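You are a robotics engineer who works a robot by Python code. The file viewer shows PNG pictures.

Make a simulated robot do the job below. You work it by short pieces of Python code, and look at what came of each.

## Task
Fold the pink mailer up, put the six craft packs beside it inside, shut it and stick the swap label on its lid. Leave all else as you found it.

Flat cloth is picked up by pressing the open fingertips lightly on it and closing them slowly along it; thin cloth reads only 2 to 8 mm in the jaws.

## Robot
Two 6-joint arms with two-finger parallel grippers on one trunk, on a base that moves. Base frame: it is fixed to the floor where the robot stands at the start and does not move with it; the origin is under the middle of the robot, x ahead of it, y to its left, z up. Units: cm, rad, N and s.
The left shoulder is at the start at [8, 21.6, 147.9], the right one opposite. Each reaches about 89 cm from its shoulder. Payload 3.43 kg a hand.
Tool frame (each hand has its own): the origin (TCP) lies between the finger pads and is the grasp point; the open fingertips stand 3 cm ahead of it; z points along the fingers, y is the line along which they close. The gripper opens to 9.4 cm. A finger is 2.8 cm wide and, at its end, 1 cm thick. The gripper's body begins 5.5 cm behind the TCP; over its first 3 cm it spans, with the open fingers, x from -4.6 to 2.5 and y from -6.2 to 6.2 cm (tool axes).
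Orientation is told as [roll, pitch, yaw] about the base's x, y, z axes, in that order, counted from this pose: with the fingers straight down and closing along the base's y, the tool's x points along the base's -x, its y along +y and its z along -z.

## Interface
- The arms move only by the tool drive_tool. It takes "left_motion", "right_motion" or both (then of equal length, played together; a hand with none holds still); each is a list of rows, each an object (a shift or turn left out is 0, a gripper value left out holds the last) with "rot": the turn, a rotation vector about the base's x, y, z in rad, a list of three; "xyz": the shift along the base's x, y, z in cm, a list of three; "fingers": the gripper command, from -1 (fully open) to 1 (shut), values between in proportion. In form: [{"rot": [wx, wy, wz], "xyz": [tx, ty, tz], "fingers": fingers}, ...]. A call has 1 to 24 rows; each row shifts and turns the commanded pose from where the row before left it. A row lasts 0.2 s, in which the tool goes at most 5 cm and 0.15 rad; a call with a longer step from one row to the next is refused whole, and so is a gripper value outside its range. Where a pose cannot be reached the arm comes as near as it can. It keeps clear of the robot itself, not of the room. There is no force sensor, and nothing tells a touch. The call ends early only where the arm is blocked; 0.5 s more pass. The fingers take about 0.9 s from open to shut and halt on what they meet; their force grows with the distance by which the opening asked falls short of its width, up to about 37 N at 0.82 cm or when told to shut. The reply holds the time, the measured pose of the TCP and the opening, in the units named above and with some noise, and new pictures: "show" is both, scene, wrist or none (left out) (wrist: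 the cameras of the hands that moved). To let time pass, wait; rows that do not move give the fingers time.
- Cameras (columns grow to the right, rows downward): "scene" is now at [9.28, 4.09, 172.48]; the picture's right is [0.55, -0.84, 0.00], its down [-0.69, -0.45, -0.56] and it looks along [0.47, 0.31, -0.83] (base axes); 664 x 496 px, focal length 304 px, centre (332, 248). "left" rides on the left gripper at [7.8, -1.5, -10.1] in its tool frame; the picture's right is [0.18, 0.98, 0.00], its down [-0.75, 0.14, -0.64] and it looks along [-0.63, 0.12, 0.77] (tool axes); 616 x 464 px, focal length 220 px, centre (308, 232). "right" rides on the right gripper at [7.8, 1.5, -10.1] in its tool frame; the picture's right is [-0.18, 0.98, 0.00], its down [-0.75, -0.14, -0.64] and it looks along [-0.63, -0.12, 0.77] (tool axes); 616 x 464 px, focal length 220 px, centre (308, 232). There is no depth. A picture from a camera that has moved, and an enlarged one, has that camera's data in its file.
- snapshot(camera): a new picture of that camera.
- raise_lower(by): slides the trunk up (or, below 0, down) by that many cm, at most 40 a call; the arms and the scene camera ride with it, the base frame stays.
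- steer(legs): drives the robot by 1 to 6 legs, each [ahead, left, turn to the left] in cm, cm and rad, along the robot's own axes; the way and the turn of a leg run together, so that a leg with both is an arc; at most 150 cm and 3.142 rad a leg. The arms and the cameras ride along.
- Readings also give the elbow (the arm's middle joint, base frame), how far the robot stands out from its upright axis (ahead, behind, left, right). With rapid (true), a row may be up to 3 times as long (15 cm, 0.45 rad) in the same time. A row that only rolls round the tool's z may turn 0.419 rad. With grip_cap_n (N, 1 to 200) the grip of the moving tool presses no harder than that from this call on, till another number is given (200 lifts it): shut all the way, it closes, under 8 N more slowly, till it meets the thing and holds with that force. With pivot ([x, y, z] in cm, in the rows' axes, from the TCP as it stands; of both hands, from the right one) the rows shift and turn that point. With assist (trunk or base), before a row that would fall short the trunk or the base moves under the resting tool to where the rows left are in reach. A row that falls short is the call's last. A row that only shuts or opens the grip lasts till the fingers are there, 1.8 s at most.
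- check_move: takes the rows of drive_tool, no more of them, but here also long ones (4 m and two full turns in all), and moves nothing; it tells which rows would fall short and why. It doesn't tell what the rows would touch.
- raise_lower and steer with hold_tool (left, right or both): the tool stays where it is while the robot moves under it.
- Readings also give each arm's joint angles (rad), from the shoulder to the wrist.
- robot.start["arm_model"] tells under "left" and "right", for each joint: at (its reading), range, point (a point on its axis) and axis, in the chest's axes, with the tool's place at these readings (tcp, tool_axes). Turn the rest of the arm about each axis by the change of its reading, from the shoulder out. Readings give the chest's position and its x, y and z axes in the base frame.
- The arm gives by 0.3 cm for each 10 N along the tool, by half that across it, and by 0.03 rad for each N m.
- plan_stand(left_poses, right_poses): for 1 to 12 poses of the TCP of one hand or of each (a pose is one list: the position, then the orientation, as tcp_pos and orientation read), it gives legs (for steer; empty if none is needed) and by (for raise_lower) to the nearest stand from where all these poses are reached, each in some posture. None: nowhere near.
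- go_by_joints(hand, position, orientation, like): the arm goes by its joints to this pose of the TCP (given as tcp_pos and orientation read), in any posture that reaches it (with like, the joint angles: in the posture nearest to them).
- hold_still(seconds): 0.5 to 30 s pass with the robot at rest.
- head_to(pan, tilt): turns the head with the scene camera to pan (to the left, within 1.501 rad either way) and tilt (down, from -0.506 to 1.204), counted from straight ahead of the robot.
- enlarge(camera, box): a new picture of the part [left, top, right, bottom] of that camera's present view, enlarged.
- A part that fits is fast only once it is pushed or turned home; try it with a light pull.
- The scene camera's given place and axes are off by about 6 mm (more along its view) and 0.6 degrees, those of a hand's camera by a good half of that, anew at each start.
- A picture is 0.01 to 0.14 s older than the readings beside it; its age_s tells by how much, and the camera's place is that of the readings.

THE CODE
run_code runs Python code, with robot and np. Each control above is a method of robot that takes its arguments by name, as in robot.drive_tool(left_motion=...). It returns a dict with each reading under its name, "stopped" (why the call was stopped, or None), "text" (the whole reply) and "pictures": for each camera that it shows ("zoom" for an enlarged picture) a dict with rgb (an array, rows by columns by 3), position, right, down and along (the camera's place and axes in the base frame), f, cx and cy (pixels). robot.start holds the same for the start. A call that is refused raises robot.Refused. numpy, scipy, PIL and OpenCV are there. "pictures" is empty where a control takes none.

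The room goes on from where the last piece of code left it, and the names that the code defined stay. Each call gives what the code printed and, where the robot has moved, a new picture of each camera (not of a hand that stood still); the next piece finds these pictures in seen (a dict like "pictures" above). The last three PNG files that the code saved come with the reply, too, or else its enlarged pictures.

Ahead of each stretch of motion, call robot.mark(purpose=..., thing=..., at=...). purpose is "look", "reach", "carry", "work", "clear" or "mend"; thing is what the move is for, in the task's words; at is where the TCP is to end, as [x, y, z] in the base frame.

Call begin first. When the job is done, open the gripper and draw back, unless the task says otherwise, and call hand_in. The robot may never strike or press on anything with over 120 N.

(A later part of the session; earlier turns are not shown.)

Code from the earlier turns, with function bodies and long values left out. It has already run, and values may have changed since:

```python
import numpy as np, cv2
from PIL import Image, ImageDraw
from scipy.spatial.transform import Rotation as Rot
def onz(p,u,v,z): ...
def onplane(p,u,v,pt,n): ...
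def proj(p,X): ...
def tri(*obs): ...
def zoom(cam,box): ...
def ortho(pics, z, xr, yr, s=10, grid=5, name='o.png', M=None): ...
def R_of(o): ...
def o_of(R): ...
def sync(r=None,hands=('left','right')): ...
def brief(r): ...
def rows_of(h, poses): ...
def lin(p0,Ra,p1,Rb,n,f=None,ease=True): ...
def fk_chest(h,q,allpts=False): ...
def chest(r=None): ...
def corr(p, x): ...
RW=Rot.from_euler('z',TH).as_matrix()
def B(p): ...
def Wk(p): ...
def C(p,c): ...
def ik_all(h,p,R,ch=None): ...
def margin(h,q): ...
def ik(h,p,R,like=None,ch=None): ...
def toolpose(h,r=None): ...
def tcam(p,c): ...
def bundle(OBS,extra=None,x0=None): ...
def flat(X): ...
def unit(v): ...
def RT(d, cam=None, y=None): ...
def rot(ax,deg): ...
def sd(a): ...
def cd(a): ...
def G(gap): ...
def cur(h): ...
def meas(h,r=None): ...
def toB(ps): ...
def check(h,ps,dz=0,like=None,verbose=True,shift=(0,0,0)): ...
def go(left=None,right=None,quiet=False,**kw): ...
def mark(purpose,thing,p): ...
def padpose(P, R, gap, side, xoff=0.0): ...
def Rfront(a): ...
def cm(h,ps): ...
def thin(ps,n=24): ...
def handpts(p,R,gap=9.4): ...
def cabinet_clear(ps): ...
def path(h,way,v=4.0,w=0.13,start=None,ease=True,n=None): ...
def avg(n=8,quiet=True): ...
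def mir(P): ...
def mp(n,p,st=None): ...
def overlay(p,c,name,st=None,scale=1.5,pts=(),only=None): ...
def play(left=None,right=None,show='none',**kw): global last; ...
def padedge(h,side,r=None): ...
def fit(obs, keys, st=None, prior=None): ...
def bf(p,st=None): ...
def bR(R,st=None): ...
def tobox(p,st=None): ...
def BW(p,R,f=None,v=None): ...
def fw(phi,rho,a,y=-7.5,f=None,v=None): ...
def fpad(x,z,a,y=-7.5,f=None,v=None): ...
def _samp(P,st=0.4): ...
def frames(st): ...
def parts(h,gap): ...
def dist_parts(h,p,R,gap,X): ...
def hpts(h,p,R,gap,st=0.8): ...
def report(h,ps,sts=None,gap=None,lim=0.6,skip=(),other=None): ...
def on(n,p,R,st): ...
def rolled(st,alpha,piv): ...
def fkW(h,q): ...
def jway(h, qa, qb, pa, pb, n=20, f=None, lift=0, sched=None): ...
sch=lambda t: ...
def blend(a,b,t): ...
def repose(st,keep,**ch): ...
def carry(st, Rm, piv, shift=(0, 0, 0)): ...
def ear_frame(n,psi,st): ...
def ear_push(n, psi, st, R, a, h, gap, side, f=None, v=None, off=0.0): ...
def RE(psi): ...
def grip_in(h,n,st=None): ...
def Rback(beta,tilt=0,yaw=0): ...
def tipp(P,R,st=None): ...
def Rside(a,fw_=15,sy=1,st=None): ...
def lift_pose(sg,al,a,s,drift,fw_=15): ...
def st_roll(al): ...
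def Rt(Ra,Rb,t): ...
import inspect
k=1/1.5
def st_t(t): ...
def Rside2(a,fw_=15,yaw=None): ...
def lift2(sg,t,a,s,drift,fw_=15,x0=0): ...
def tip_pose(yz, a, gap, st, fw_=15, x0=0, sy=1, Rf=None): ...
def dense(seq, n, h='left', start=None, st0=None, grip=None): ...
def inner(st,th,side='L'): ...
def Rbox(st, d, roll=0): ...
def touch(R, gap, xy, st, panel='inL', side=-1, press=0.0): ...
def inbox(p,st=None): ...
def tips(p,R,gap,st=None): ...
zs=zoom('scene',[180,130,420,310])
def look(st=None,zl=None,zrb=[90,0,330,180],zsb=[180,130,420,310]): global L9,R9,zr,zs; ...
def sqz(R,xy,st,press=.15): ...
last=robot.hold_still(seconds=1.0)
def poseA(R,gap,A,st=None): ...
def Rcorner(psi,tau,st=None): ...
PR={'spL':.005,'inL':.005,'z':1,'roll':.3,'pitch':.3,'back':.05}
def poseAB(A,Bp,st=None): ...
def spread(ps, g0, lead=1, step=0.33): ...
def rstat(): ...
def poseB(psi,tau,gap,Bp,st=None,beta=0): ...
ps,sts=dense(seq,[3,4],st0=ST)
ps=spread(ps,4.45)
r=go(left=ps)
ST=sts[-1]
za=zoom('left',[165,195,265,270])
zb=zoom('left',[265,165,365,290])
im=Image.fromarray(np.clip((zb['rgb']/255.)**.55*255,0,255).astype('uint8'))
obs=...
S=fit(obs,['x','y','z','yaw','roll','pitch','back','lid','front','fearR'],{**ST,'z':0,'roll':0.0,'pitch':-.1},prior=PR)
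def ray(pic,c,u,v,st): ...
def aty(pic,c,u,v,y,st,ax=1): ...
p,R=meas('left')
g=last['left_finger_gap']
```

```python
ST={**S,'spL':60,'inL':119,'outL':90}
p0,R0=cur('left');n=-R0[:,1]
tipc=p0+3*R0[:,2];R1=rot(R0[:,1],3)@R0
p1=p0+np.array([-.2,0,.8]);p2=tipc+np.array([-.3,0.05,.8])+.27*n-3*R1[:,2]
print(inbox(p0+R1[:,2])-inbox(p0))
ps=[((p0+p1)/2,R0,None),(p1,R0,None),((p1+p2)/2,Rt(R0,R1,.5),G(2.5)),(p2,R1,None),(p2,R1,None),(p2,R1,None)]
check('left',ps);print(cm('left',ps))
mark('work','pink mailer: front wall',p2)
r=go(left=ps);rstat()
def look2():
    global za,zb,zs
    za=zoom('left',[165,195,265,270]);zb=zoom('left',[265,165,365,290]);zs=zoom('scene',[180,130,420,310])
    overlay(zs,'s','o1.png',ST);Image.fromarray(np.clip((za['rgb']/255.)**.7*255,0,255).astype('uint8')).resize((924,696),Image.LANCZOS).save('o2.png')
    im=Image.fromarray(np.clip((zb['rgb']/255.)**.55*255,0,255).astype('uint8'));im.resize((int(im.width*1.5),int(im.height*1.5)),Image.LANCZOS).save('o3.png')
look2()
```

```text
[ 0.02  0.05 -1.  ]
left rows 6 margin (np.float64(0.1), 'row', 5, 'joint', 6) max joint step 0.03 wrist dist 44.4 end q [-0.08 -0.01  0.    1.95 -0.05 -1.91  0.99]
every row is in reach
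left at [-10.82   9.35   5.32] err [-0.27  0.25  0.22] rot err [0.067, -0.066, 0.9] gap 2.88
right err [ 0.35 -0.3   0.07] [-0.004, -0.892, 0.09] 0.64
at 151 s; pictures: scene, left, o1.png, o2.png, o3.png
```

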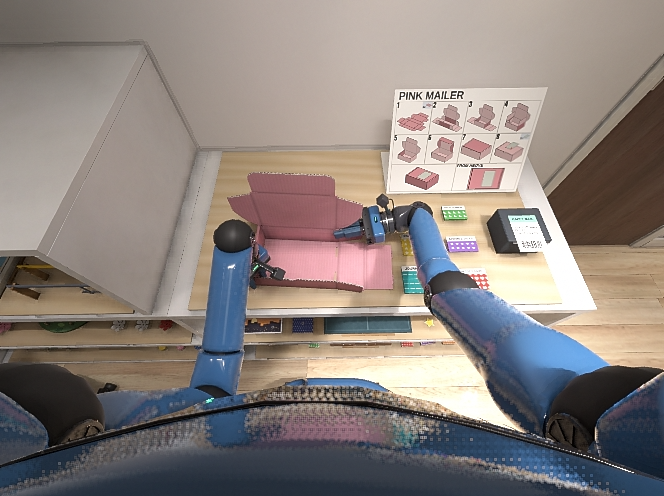

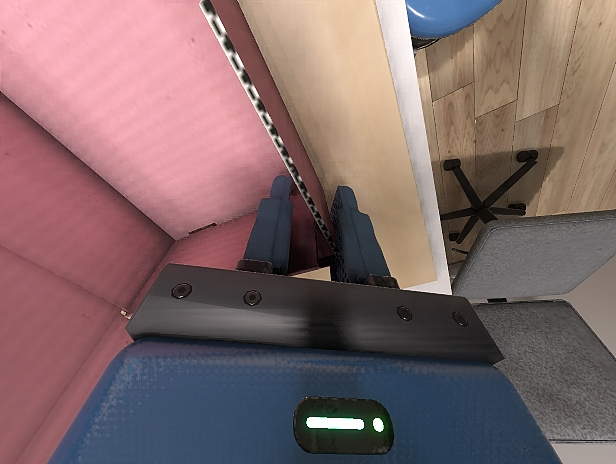

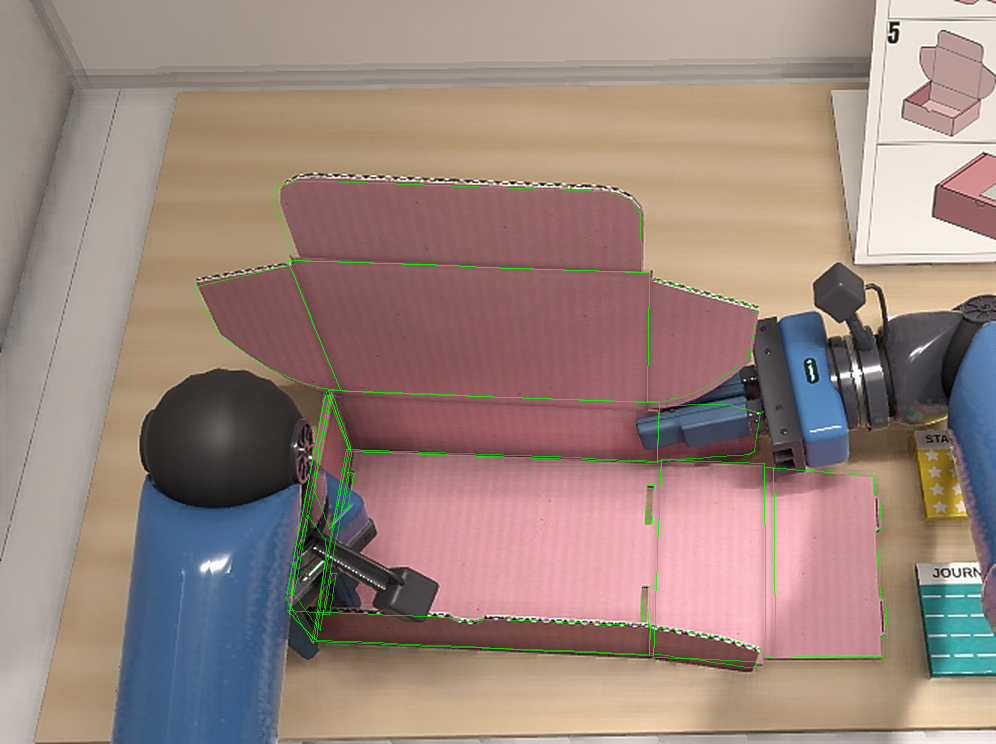

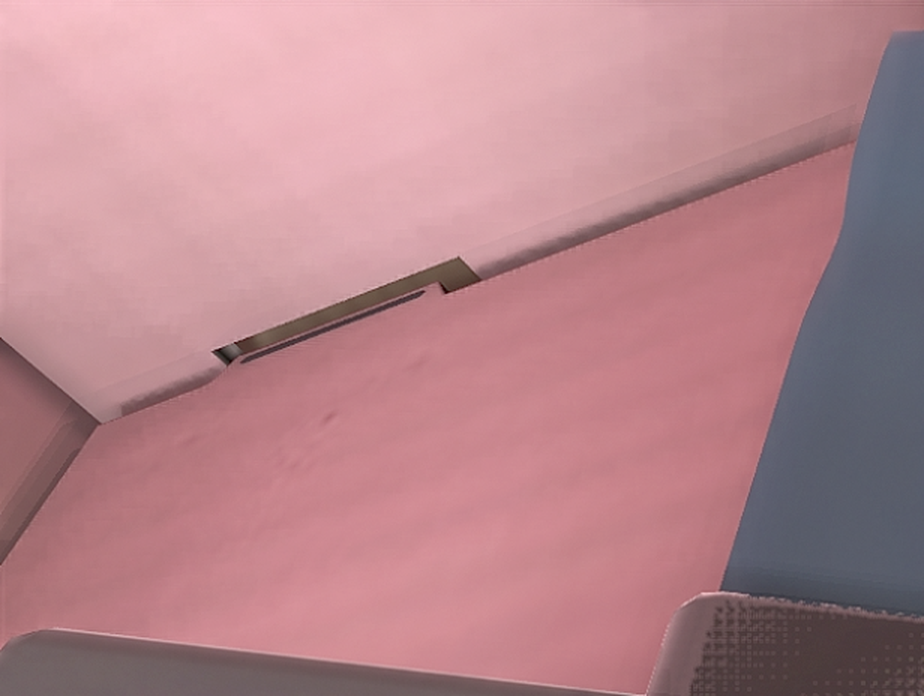

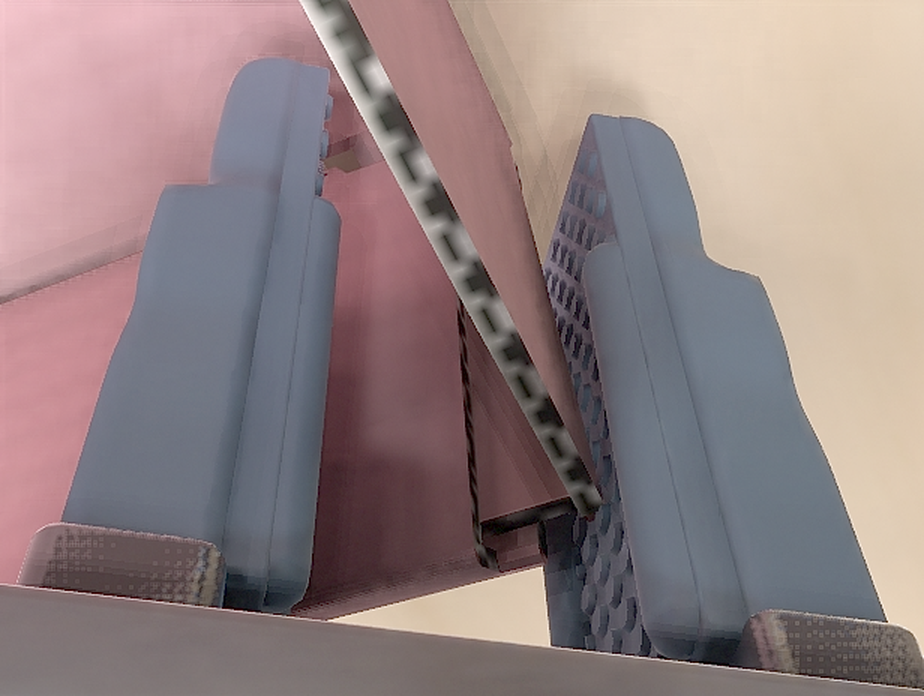

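```python
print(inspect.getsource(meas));import re
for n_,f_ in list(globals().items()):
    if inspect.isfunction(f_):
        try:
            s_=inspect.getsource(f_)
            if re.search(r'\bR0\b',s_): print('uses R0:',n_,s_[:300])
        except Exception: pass
names=set()
for n_,f_ in list(globals().items()):
    if inspect.isfunction(f_): names|={x for x in f_.__code__.co_names if x in globals() and not callable(globals()[x]) and not inspect.ismodule(globals()[x])}
print(sorted(names))
```

```text
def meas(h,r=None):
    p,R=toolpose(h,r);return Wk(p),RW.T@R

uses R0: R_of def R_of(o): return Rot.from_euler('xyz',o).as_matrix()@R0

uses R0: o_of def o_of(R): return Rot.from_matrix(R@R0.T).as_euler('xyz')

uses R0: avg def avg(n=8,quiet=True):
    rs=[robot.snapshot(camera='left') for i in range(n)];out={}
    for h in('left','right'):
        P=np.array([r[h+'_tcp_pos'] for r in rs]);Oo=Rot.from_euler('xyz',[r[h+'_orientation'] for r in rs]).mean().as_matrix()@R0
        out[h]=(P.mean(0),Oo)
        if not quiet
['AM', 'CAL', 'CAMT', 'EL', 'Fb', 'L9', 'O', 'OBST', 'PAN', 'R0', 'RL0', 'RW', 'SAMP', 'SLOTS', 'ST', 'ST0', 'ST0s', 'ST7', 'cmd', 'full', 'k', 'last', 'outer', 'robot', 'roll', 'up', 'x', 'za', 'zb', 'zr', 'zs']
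at 151 s; pictures: none, as the robot has not moved
```

```python
R0=np.diag([-1.,1,-1])
p,R=meas('left');print(p-cur('left')[0],Rot.from_matrix(R@cur('left')[1].T).as_rotvec().round(3).tolist());rstat()
obs=[(zs,'s','lid',(29.15,10.28),290*k,256*k),(zs,'s','lid',(29.15,-10.28),651*k,272*k),(zs,'s','fearR',(-12.9,-18),759*k,649*k),
(zs,'s','inR',(-6.8,-26.48),880*k,658*k),(zs,'s','inR',(6.8,-26.48),873*k,476*k),(zs,'s','base',(5.46,-10.7),651*k,487*k),(zs,'s','front',(-14.7,-11.07),654*k,627*k),
(za,'l','base',(5.46,10.48),212*k,350*k),(za,'l','base',(2.41,10.48),459*k,257*k),(za,'l','base',(5.46,10.48),212*k,350*k),(za,'l','base',(2.41,10.48),459*k,257*k),(zb,'l','front',(-14.7,11.17,-.1),594*k,507*k),(zb,'l','outL',(-7.53,11.4,-.2),512*k,145*k)]
S=fit(obs,['x','y','z','yaw','roll','pitch','back','lid','front','fearR'],{**ST,'z':0,'roll':0.0,'pitch':-.1},prior={**PR,'roll':.1})
for y in(10.5,10.65,10.8): print(y,[aty(za,'l',u,v,y,S) for u,v in[(236,362),(437,283),(444,293),(213,383),(100,424)]])
g=last['left_finger_gap']
def intool(X,S):
    F=frames(S)['base'];return (F[0]@X+F[1]-p)@R
for nm,u,v,z in[('front top outer',602,506,7.25),('outer top front',549,553,7.3),('outer top front in',541,550,7.3),('inner root',487,566,7.6)]:
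    X=aty(zb,'l',u,v,z,S,2);print(nm,X,intool(X,S))
def tooly(pic,u,v,xt):
    q=C(pic,'l');d=q['along']+q['right']*(u*k-q['cx'])/q['f']+q['down']*(v*k-q['cy'])/q['f'];o=(Wk(q['position'])-p)@R;d=(RW.T@d)@R;return o+d*(xt-o[0])/d[0]
print('far rail',tooly(zb,546,600,-1.3),tooly(zb,552,640,-1.3),'near rail',tooly(zb,586,270,1.3),tooly(zb,648,630,1.3),'A near rail',tooly(zb,340,220,1.3),tooly(zb,305,590,1.3),g/2)
print([inbox(p+R@np.array([sx*1.4,g/2,zz]),S) for sx in(-1,1) for zz in (3,-2)],[inbox(p+R@np.array([sx*1.4,-g/2,3]),S) for sx in(-1,1)])
```

```text
[-0.27  0.25  0.22] [-0.01, -0.007, -0.008]
right err [ 0.35 -0.3   0.07] [-0.003, 0.014, -0.02] 0.64
{'x': -4.59, 'y': -1.17, 'z': -0.04, 'yaw': -3.81, 'roll': 0.59, 'pitch': -0.4, 'back': 87.4, 'lid': 4.54, 'front': 82.86, 'fearR': -6.03} res cm [0.03, 0.0, 0.09, 0.01, 0.09, 0.01, 0.12, -0.03, -0.01, 0.14, -0.04, -0.18, -0.27, -0.16, 0.02, -0.03, -0.02, -0.04, 0.02, -0.03, -0.02, -0.04, 0.15, 0.01, 0.02, 0.04]
10.5 [array([ 4.97, 10.5 ,  0.4 ]), array([ 2.51, 10.5 ,  0.36]), array([ 2.33, 10.5 ,  0.59]), array([ 5.13, 10.5 ,  0.63]), array([ 6.63, 10.5 ,  0.59])]
10.65 [array([ 5.26, 10.65,  0.12]), array([ 2.76, 10.65,  0.09]), array([ 2.57, 10.65,  0.32]), array([ 5.43, 10.65,  0.36]), array([ 6.96, 10.65,  0.32])]
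10.8 [array([ 5.56, 10.8 , -0.15]), array([ 3.  , 10.8 , -0.19]), array([ 2.82, 10.8 ,  0.04]), array([ 5.73, 10.8 ,  0.08]), array([ 7.29, 10.8 ,  0.04])]
front top outer [-8.28 11.    7.25] [ 0.01  1.62 -1.97]
outer top front [-7.62 11.38  7.3 ] [-0.67  1.29 -1.99]
outer top front in [-7.57 11.31  7.3 ] [-0.64  1.21 -1.99]
inner root [-7.15 10.98  7.6 ] [-0.63  0.67 -2.28]
far rail [-1.3   1.42 -2.02] [-1.3   1.44 -2.5 ] near rail [ 1.3   1.31 -0.11] [ 1.3   1.29 -4.42] A near rail [ 1.3  -1.08  0.09] [ 1.3  -1.08 -4.43] 1.44
[array([-7.17, 12.19,  2.35]), array([-7.33, 12.06,  7.34]), array([-8.76,  9.89,  2.23]), array([-8.92,  9.76,  7.23])] [array([-4.8 , 10.55,  2.38]), array([-6.39,  8.25,  2.27])]
at 151 s; pictures: none, as the robot has not moved
```

```python
ims=[]
for i in range(6):
    zc=zoom('left',[295,235,355,280]);ims.append(zc['rgb'].astype(float))
A_=np.mean(ims,0);print(A_.shape,A_.min(),np.percentile(A_,[10,50,70]))
zc['rgb']=np.clip((A_/110.)**.7*255,0,255).astype('uint8')
Image.fromarray(zc['rgb']).resize((924,696),Image.LANCZOS).save('o1.png')
ST={**S,'spL':60,'inL':119,'outL':90,'front':84,'fearL':90}
overlay(zc,'l','o2.png',ST,only=['inL','spL','outL','front','fearL'])
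zd=zoom('scene',[240,213,280,243]);Image.fromarray(zd['rgb']).resize((996,744),Image.LANCZOS).save('o3.png')
```

```text
(464, 616, 3) 0.0 [31.33 67.83 98.5 ]
at 151 s; pictures: o1.png, o2.png, o3.png
```

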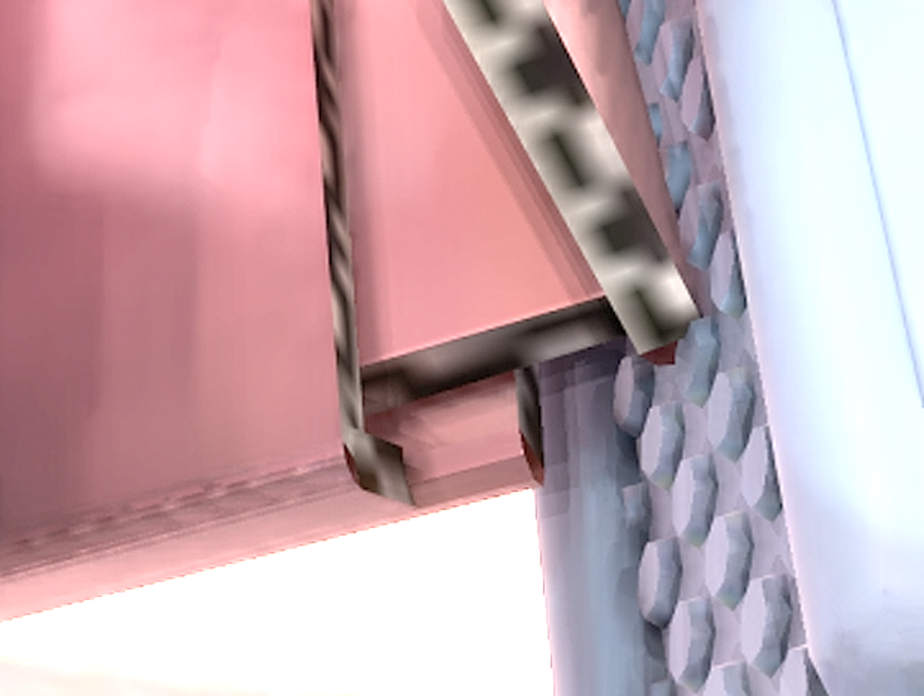

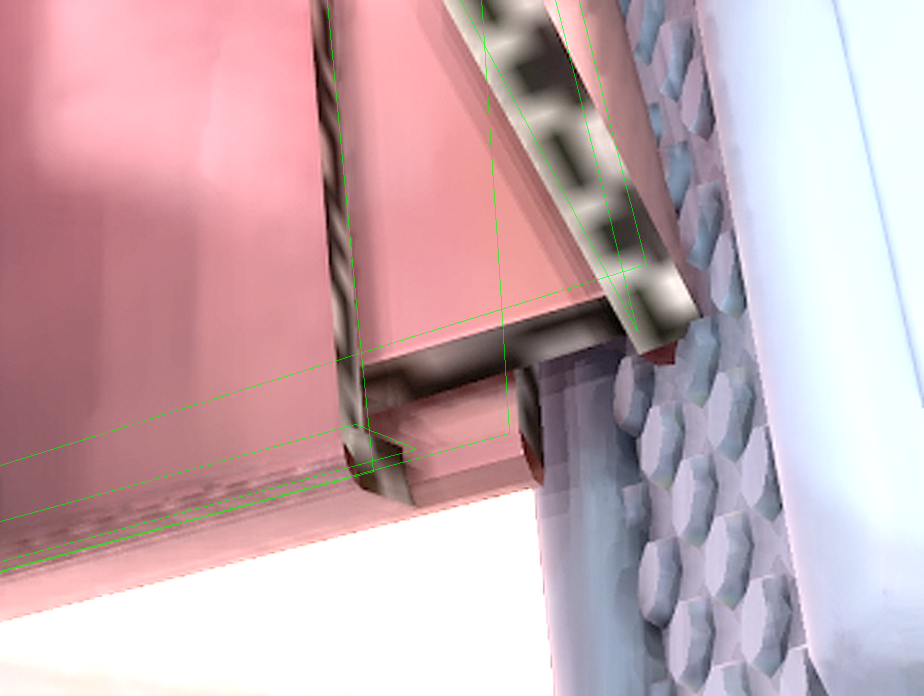

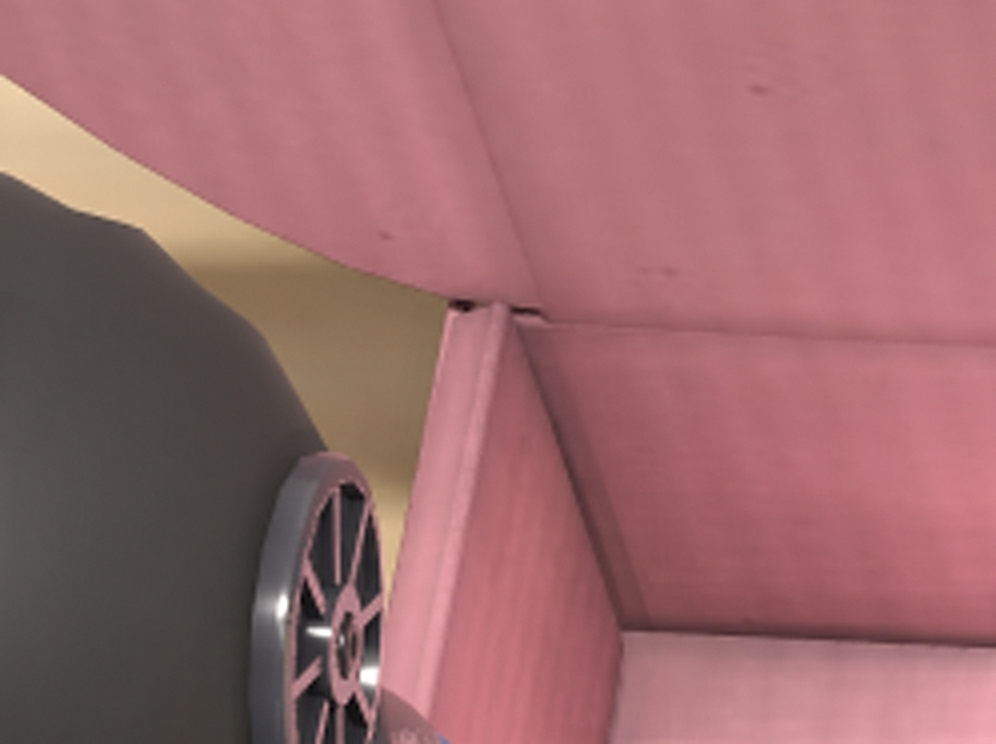

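```python
pa,Ra=cur('left');nn=-Ra[:,1];ex=frames(S)['base'][0][:,0]
pb=pa+nn*(5.4-2.88)/2+ex*.35
ps=[(pa+(pb-pa)*t,Ra,None) for t in(.1,.35,.6,.85,1)]
ps=[(p_,R_,G(g_) if g_ else None) for (p_,R_,_),g_ in zip(ps,[3.9,4.7,5.4,None,None])]
check('left',ps);print(cm('left',ps))
mark('work','pink mailer: front wall',pb)
r=go(left=ps);rstat()
def look3(box=[265,165,385,290]):
    global za,zb,zs
    za=zoom('left',[165,195,265,270]);zb=zoom('left',box);zs=zoom('scene',[180,130,420,310])
    overlay(zs,'s','o1.png',ST);Image.fromarray(np.clip((za['rgb']/255.)**.7*255,0,255).astype('uint8')).resize((924,696),Image.LANCZOS).save('o2.png')
    im=Image.fromarray(np.clip((zb['rgb']/255.)**.55*255,0,255).astype('uint8'));im.resize((int(im.width*1.5),int(im.height*1.5)),Image.LANCZOS).save('o3.png')
look3()
```

```text
left rows 5 margin (np.float64(0.1), 'row', 3, 'joint', 6) max joint step 0.03 wrist dist 45.5 end q [-0.1   0.03  0.    1.91 -0.05 -1.91  1.01]
every row is in reach
left at [-9.56  8.67  5.24] err [-0.35  0.37  0.14] rot err [0.004, 0.004, -0.001] gap 5.6
right err [ 0.3  -0.33  0.07] [-0.002, 0.014, -0.019] 0.65
at 152 s; pictures: scene, left, o1.png, o2.png, o3.png
```

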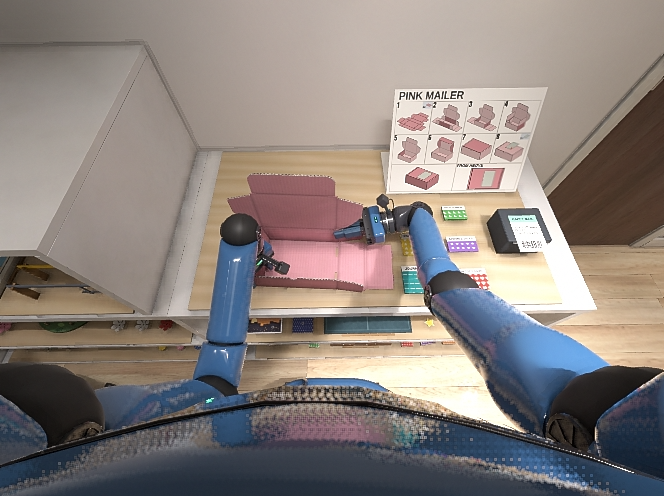

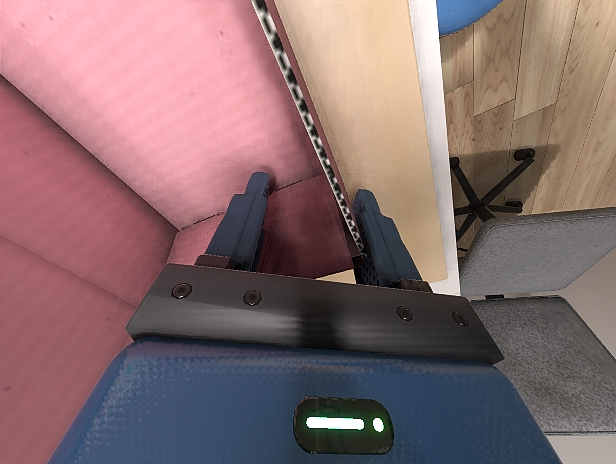

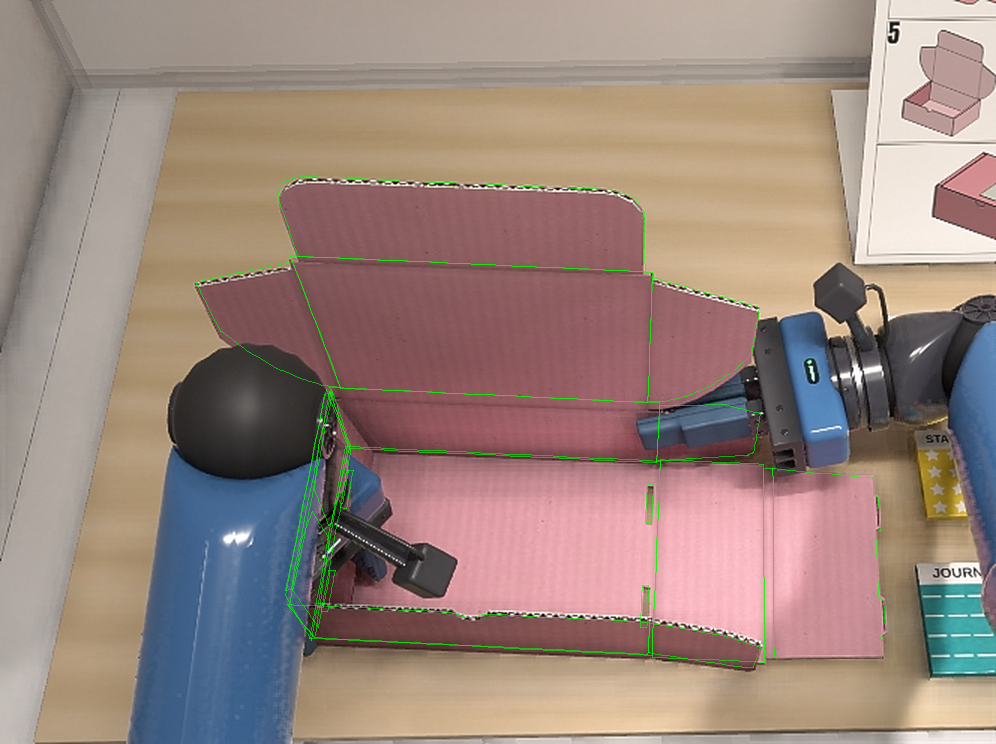

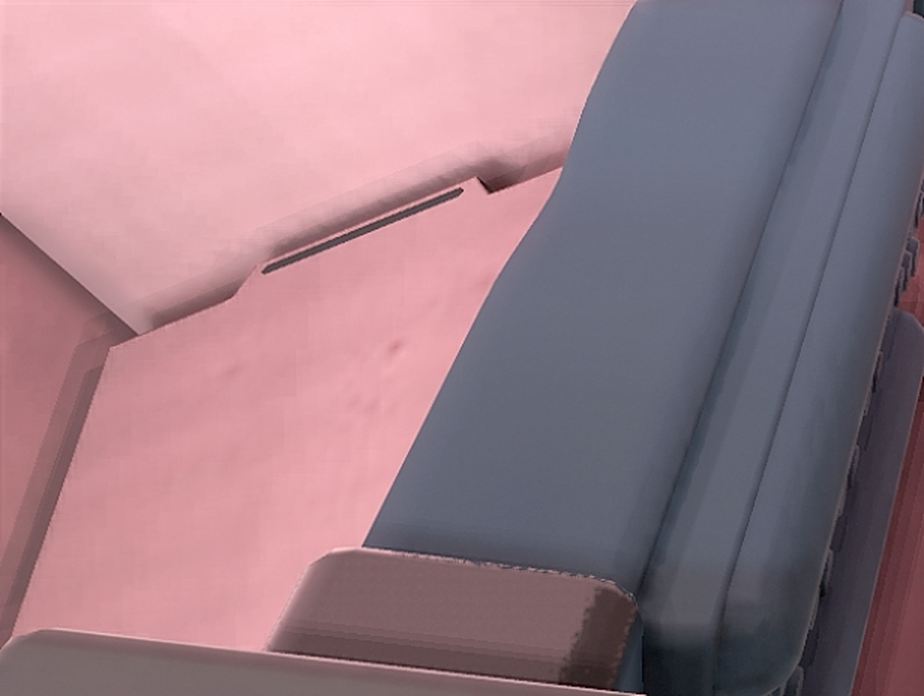

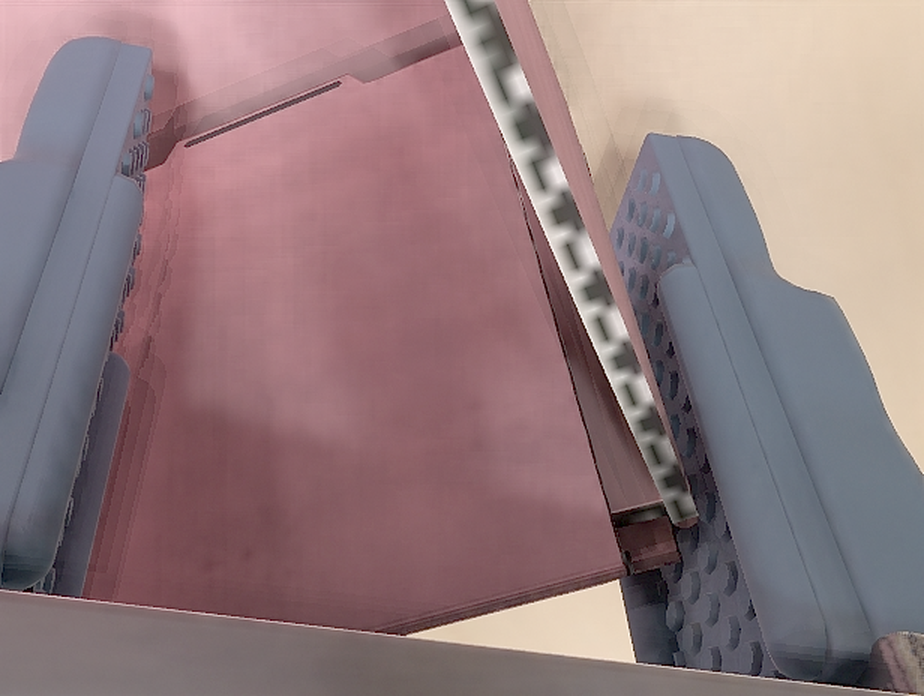

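```python
pa,Ra=cur('left');nn=-Ra[:,1]
pb=pa-nn*(5.5-3.0)/2+np.array([0.05,0,-.55])
ts=[.0,.2,.4,.6,.8,1,1];gs=[5.0,4.5,4.0,3.5,3.05,2.65,None]
ps=[(pa+(pb-pa)*t,Ra,G(g_) if g_ else None) for t,g_ in zip(ts,gs)]
check('left',ps);print(cm('left',ps))
mark('work','pink mailer: left inner wall tabs',pb)
r=go(left=ps);rstat();look3([265,165,365,290])
```

```text
left rows 7 margin (np.float64(0.1), 'row', 0, 'joint', 6) max joint step 0.02 wrist dist 45.5 end q [-0.08 -0.01  0.    1.93 -0.05 -1.89  1.  ]
every row is in reach
left at [-10.55   9.18   5.06] err [-0.4   0.1   0.51] rot err [-0.001, -0.003, -0.017] gap 3.21
right err [ 0.57 -0.32  0.26] [-0.009, 0.01, -0.027] 0.65
at 155 s; pictures: scene, left, o1.png, o2.png, o3.png
```

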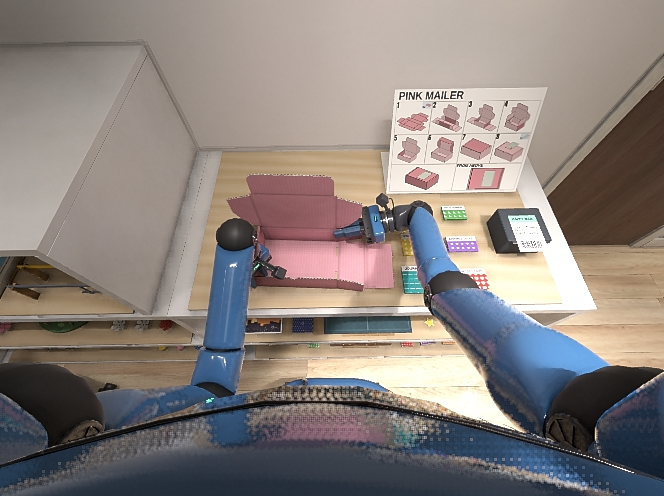

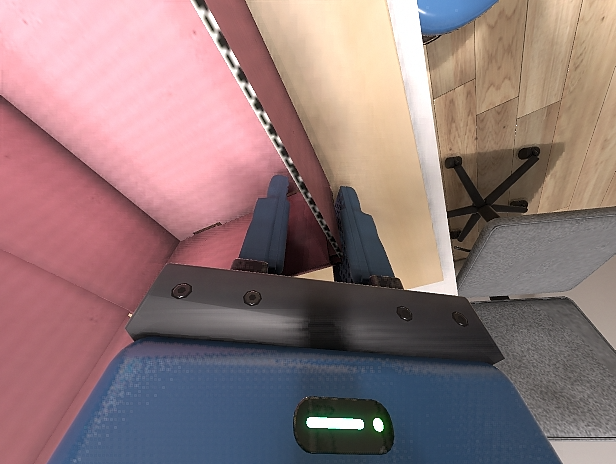

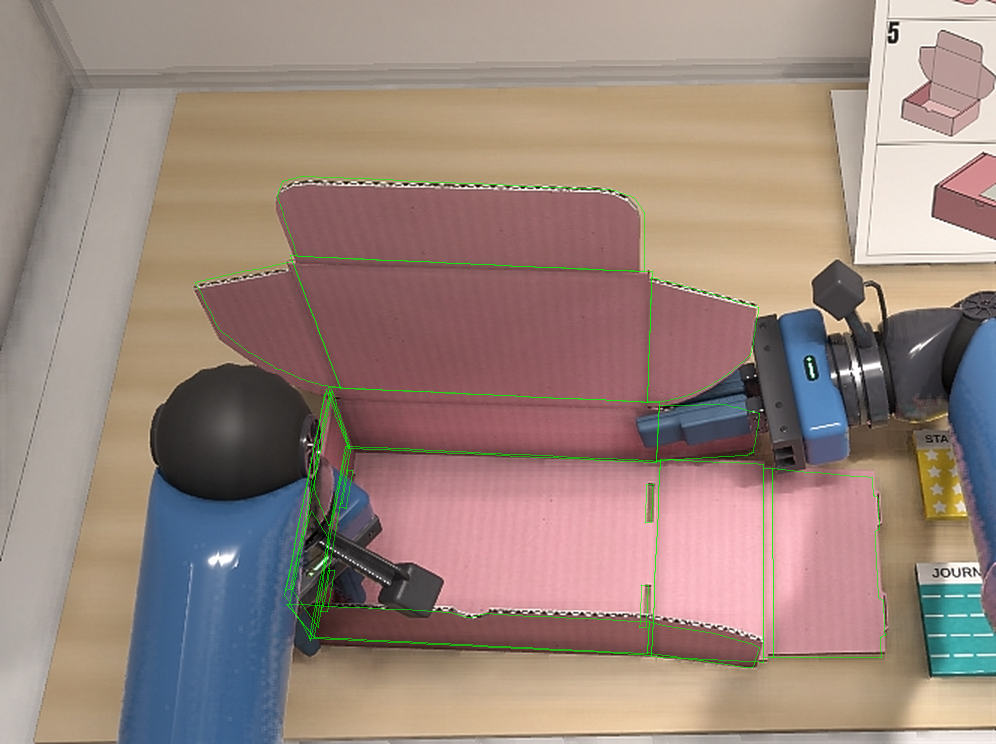

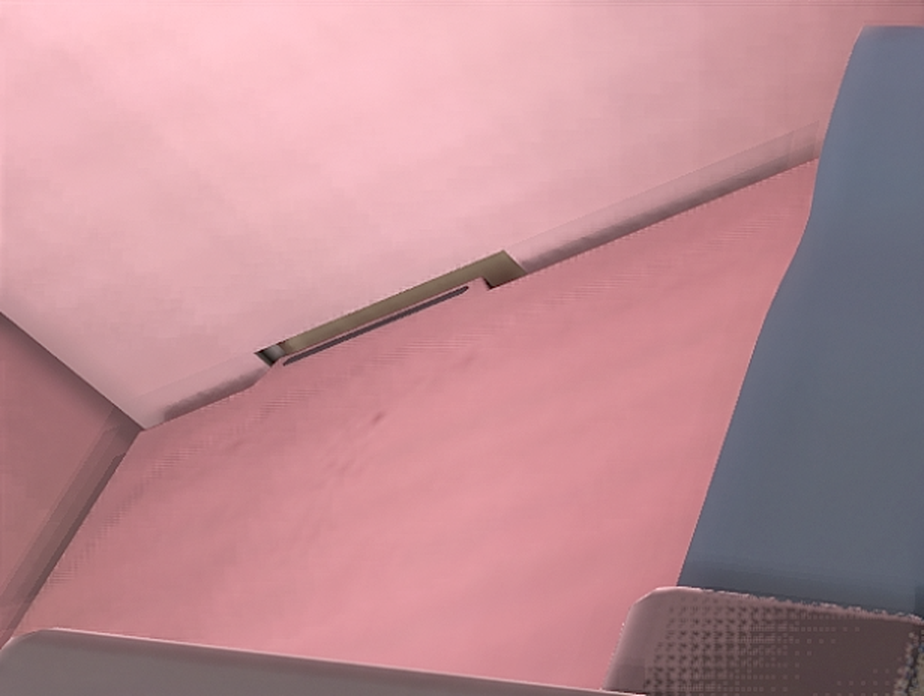

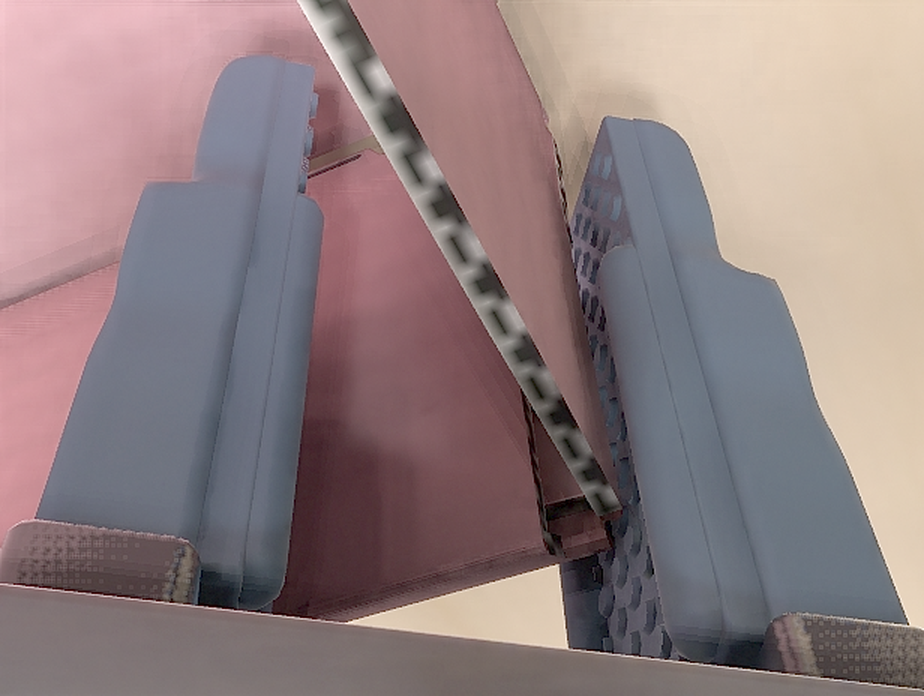

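```python
obs=[(zs,'s','lid',(29.15,10.28),288*k,261*k),(zs,'s','lid',(29.15,-10.28),649*k,270*k),
(zs,'s','inR',(-6.8,-26.48),882*k,654*k),(zs,'s','inR',(6.8,-26.48),873*k,472*k),(zs,'s','base',(5.46,-10.7),651*k,484*k),
]+[(za,'l','base',(5.46,10.48),253*k,352*k),(za,'l','base',(2.41,10.48),503*k,251*k)]*3+[(zb,'l','front',(-14.7,11.17,-.1),614*k,509*k),(zb,'l','outL',(-7.53,11.4,-.2),552*k,122*k)]
S=fit(obs,['x','y','z','yaw','roll','pitch','back','lid','front'],{**ST,'z':0,'roll':0.0,'pitch':-.1},prior={**PR,'roll':.1})
print('front slot edge',aty(zb,'l',372,136,0,S,2),aty(zb,'l',312,160,0,S,2))
for y in(10.5,10.65,10.8): print(y,'marks',aty(za,'l',284,364,y,S),aty(za,'l',468,289,y,S),aty(zb,'l',360,155,y,S),'tab',aty(za,'l',278,361,y,S),aty(za,'l',481,279,y,S),'edge',aty(za,'l',139,432,y,S),aty(za,'l',492,290,y,S))
zc=zoom('left',[180,215,235,250]);Image.fromarray(zc['rgb']).resize((zc['rgb'].shape[1]*3//2,zc['rgb'].shape[0]*3//2),Image.LANCZOS).save('o1.png')
print(robot.start.keys())
```

```text
{'x': -4.46, 'y': -1.29, 'z': -0.09, 'yaw': -3.55, 'roll': 0.03, 'pitch': -0.58, 'back': 87.4, 'lid': 5.18, 'front': 87.24} res cm [-0.0, -0.1, 0.04, 0.1, 0.12, -0.08, 0.07, 0.08, 0.03, -0.17, 0.06, -0.04, 0.01, -0.01, 0.06, -0.04, 0.01, -0.01, 0.06, -0.04, 0.01, -0.01, 0.04, 0.13, -0.01, 0.16]
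front slot edge [-5.29 10.44  0.  ] [-4.36 10.44 -0.  ]
10.5 marks [ 4.92 10.5   0.44] [ 2.69 10.5   0.41] [-5.09 10.5   0.25] tab [ 5.05 10.5   0.34] [ 2.57 10.5   0.32] edge [ 6.69 10.5   0.63] [ 2.34 10.5   0.59]
10.65 marks [ 5.2  10.65  0.17] [ 2.93 10.65  0.14] [-5.   10.65 -0.02] tab [ 5.33 10.65  0.08] [ 2.8  10.65  0.05] edge [ 7.   10.65  0.37] [ 2.57 10.65  0.32]
10.8 marks [ 5.48 10.8  -0.09] [ 3.16 10.8  -0.13] [-4.91 10.8  -0.29] tab [ 5.61 10.8  -0.19] [ 3.04 10.8  -0.21] edge [ 7.32 10.8   0.1 ] [ 2.8  10.8   0.06]
dict_keys(['stopped', 'text', 'time', 'left_tcp_pos', 'left_orientation', 'left_finger_gap', 'left_joint angles', 'left_elbow', 'right_tcp_pos', 'right_orientation', 'right_finger_gap', 'right_joint angles', 'right_elbow', 'trunk travel left (down, up)', 'robot x, y, heading', 'stands out', 'chest position', 'chest axes', 'head pan, tilt', 'pictures', 'arm_model'])
at 155 s; pictures: o1.png
```

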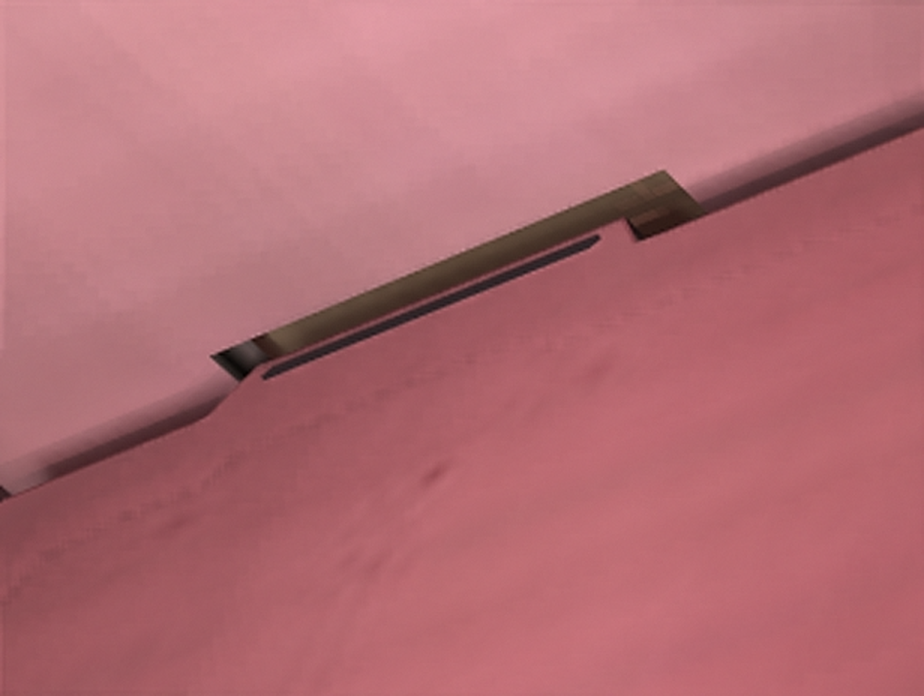

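```python
ST={**S,'z':-0.03,'pitch':-.3,'spL':63,'inL':116.5,'outL':90,'fearL':90}
p,R=meas('left');g=3.21
E0=inbox(p+R@np.array([-1.4,-g/2,3]));print('A edge',E0,'B',inbox(p+R@np.array([0,g/2,3])),inbox(p+R[:,2])-inbox(p),inbox(p+R[:,1])-inbox(p))
EL=np.array([-.28,.15,.22])
def poseE(psi,d,gap,E,st=None):
    Fb=frames(st or ST)['base'];u=np.array([-sd(psi),cd(psi),0]);d=unit(np.array(d,float));y=unit(u-d*(u@d));R=Fb[0]@np.column_stack([np.cross(y,d),y,d])
    return (Fb[0]@np.array(E,float)+Fb[1]-R@np.array([-1.4,-gap/2,3.0])-EL,R,None)
ps=[]
for t in np.array([.07,.2,.34,.48,.62,.76,.9,1]):
    ps.append(poseE(53*(1-t),(.035,.05*(1-t)+.01*t,-1),3.3,(E0[0]+.25*t,E0[1]+.3*min(1,3*t)-.12*t,2.2)))
ps[0]=(ps[0][0],ps[0][1],G(3.3))
print(ps[0][0]-cur('left')[0]);check('left',ps);print(cm('left',ps));report('left',[(a+EL,b,c) for a,b,c in ps],ST,lim=.5)
```

```text
A edge [-4.49 10.41  2.2 ] B [-7.91 11.14  2.13] [ 0.03  0.04 -1.  ] [-0.81  0.58  0.  ]
[-0.15  0.23  0.29]
left rows 8 margin (np.float64(0.11), 'row', 0, 'joint', 6) max joint step 0.14 wrist dist 45.3 end q [ 0.    0.01  0.    1.92 -0.01 -1.89 -0.04]
every row is in reach
left near: f-/inL 0.1@2, F-/inL 0.2@5, F-/spL 0.2@7, F+/outL 0.4@0, f+/outL 0.4@0, F+/front 0.4@0, F+/fearL 0.4@0, f-/fearL 0.4@2, f-/front 0.5@7, F-/fearL 0.5@3
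at 155 s; pictures: scene
```

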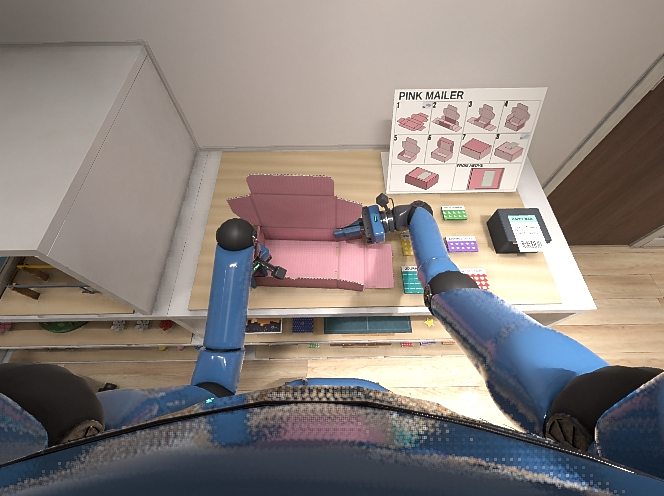

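```python
mark('work','pink mailer: left double wall',ps[-1][0])
r=go(left=ps);rstat()
def look4(box=[230,60,400,290],box2=[250,150,350,280]):
    global za,zb,zs
    za=zoom('left',box);zb=zoom('left',box2);zs=zoom('scene',[180,130,420,310])
    overlay(zs,'s','o1.png',ST)
    for z_,nm in((za,'o2.png'),(zb,'o3.png')):
        im=Image.fromarray(np.clip((z_['rgb']/255.)**.6*255,0,255).astype('uint8'));im.resize((int(im.width*1.5),int(im.height*1.5)),Image.LANCZOS).save(nm)
look4()
```

```text
left at [-9.26 10.8   5.11] err [-0.07 -0.3   0.22] rot err [-0.001, -0.005, 0.001] gap 3.41
right err [0.18 0.24 0.03] [0.007, 0.014, -0.007] 0.67
at 157 s; pictures: scene, right, left, o1.png, o2.png, o3.png
```

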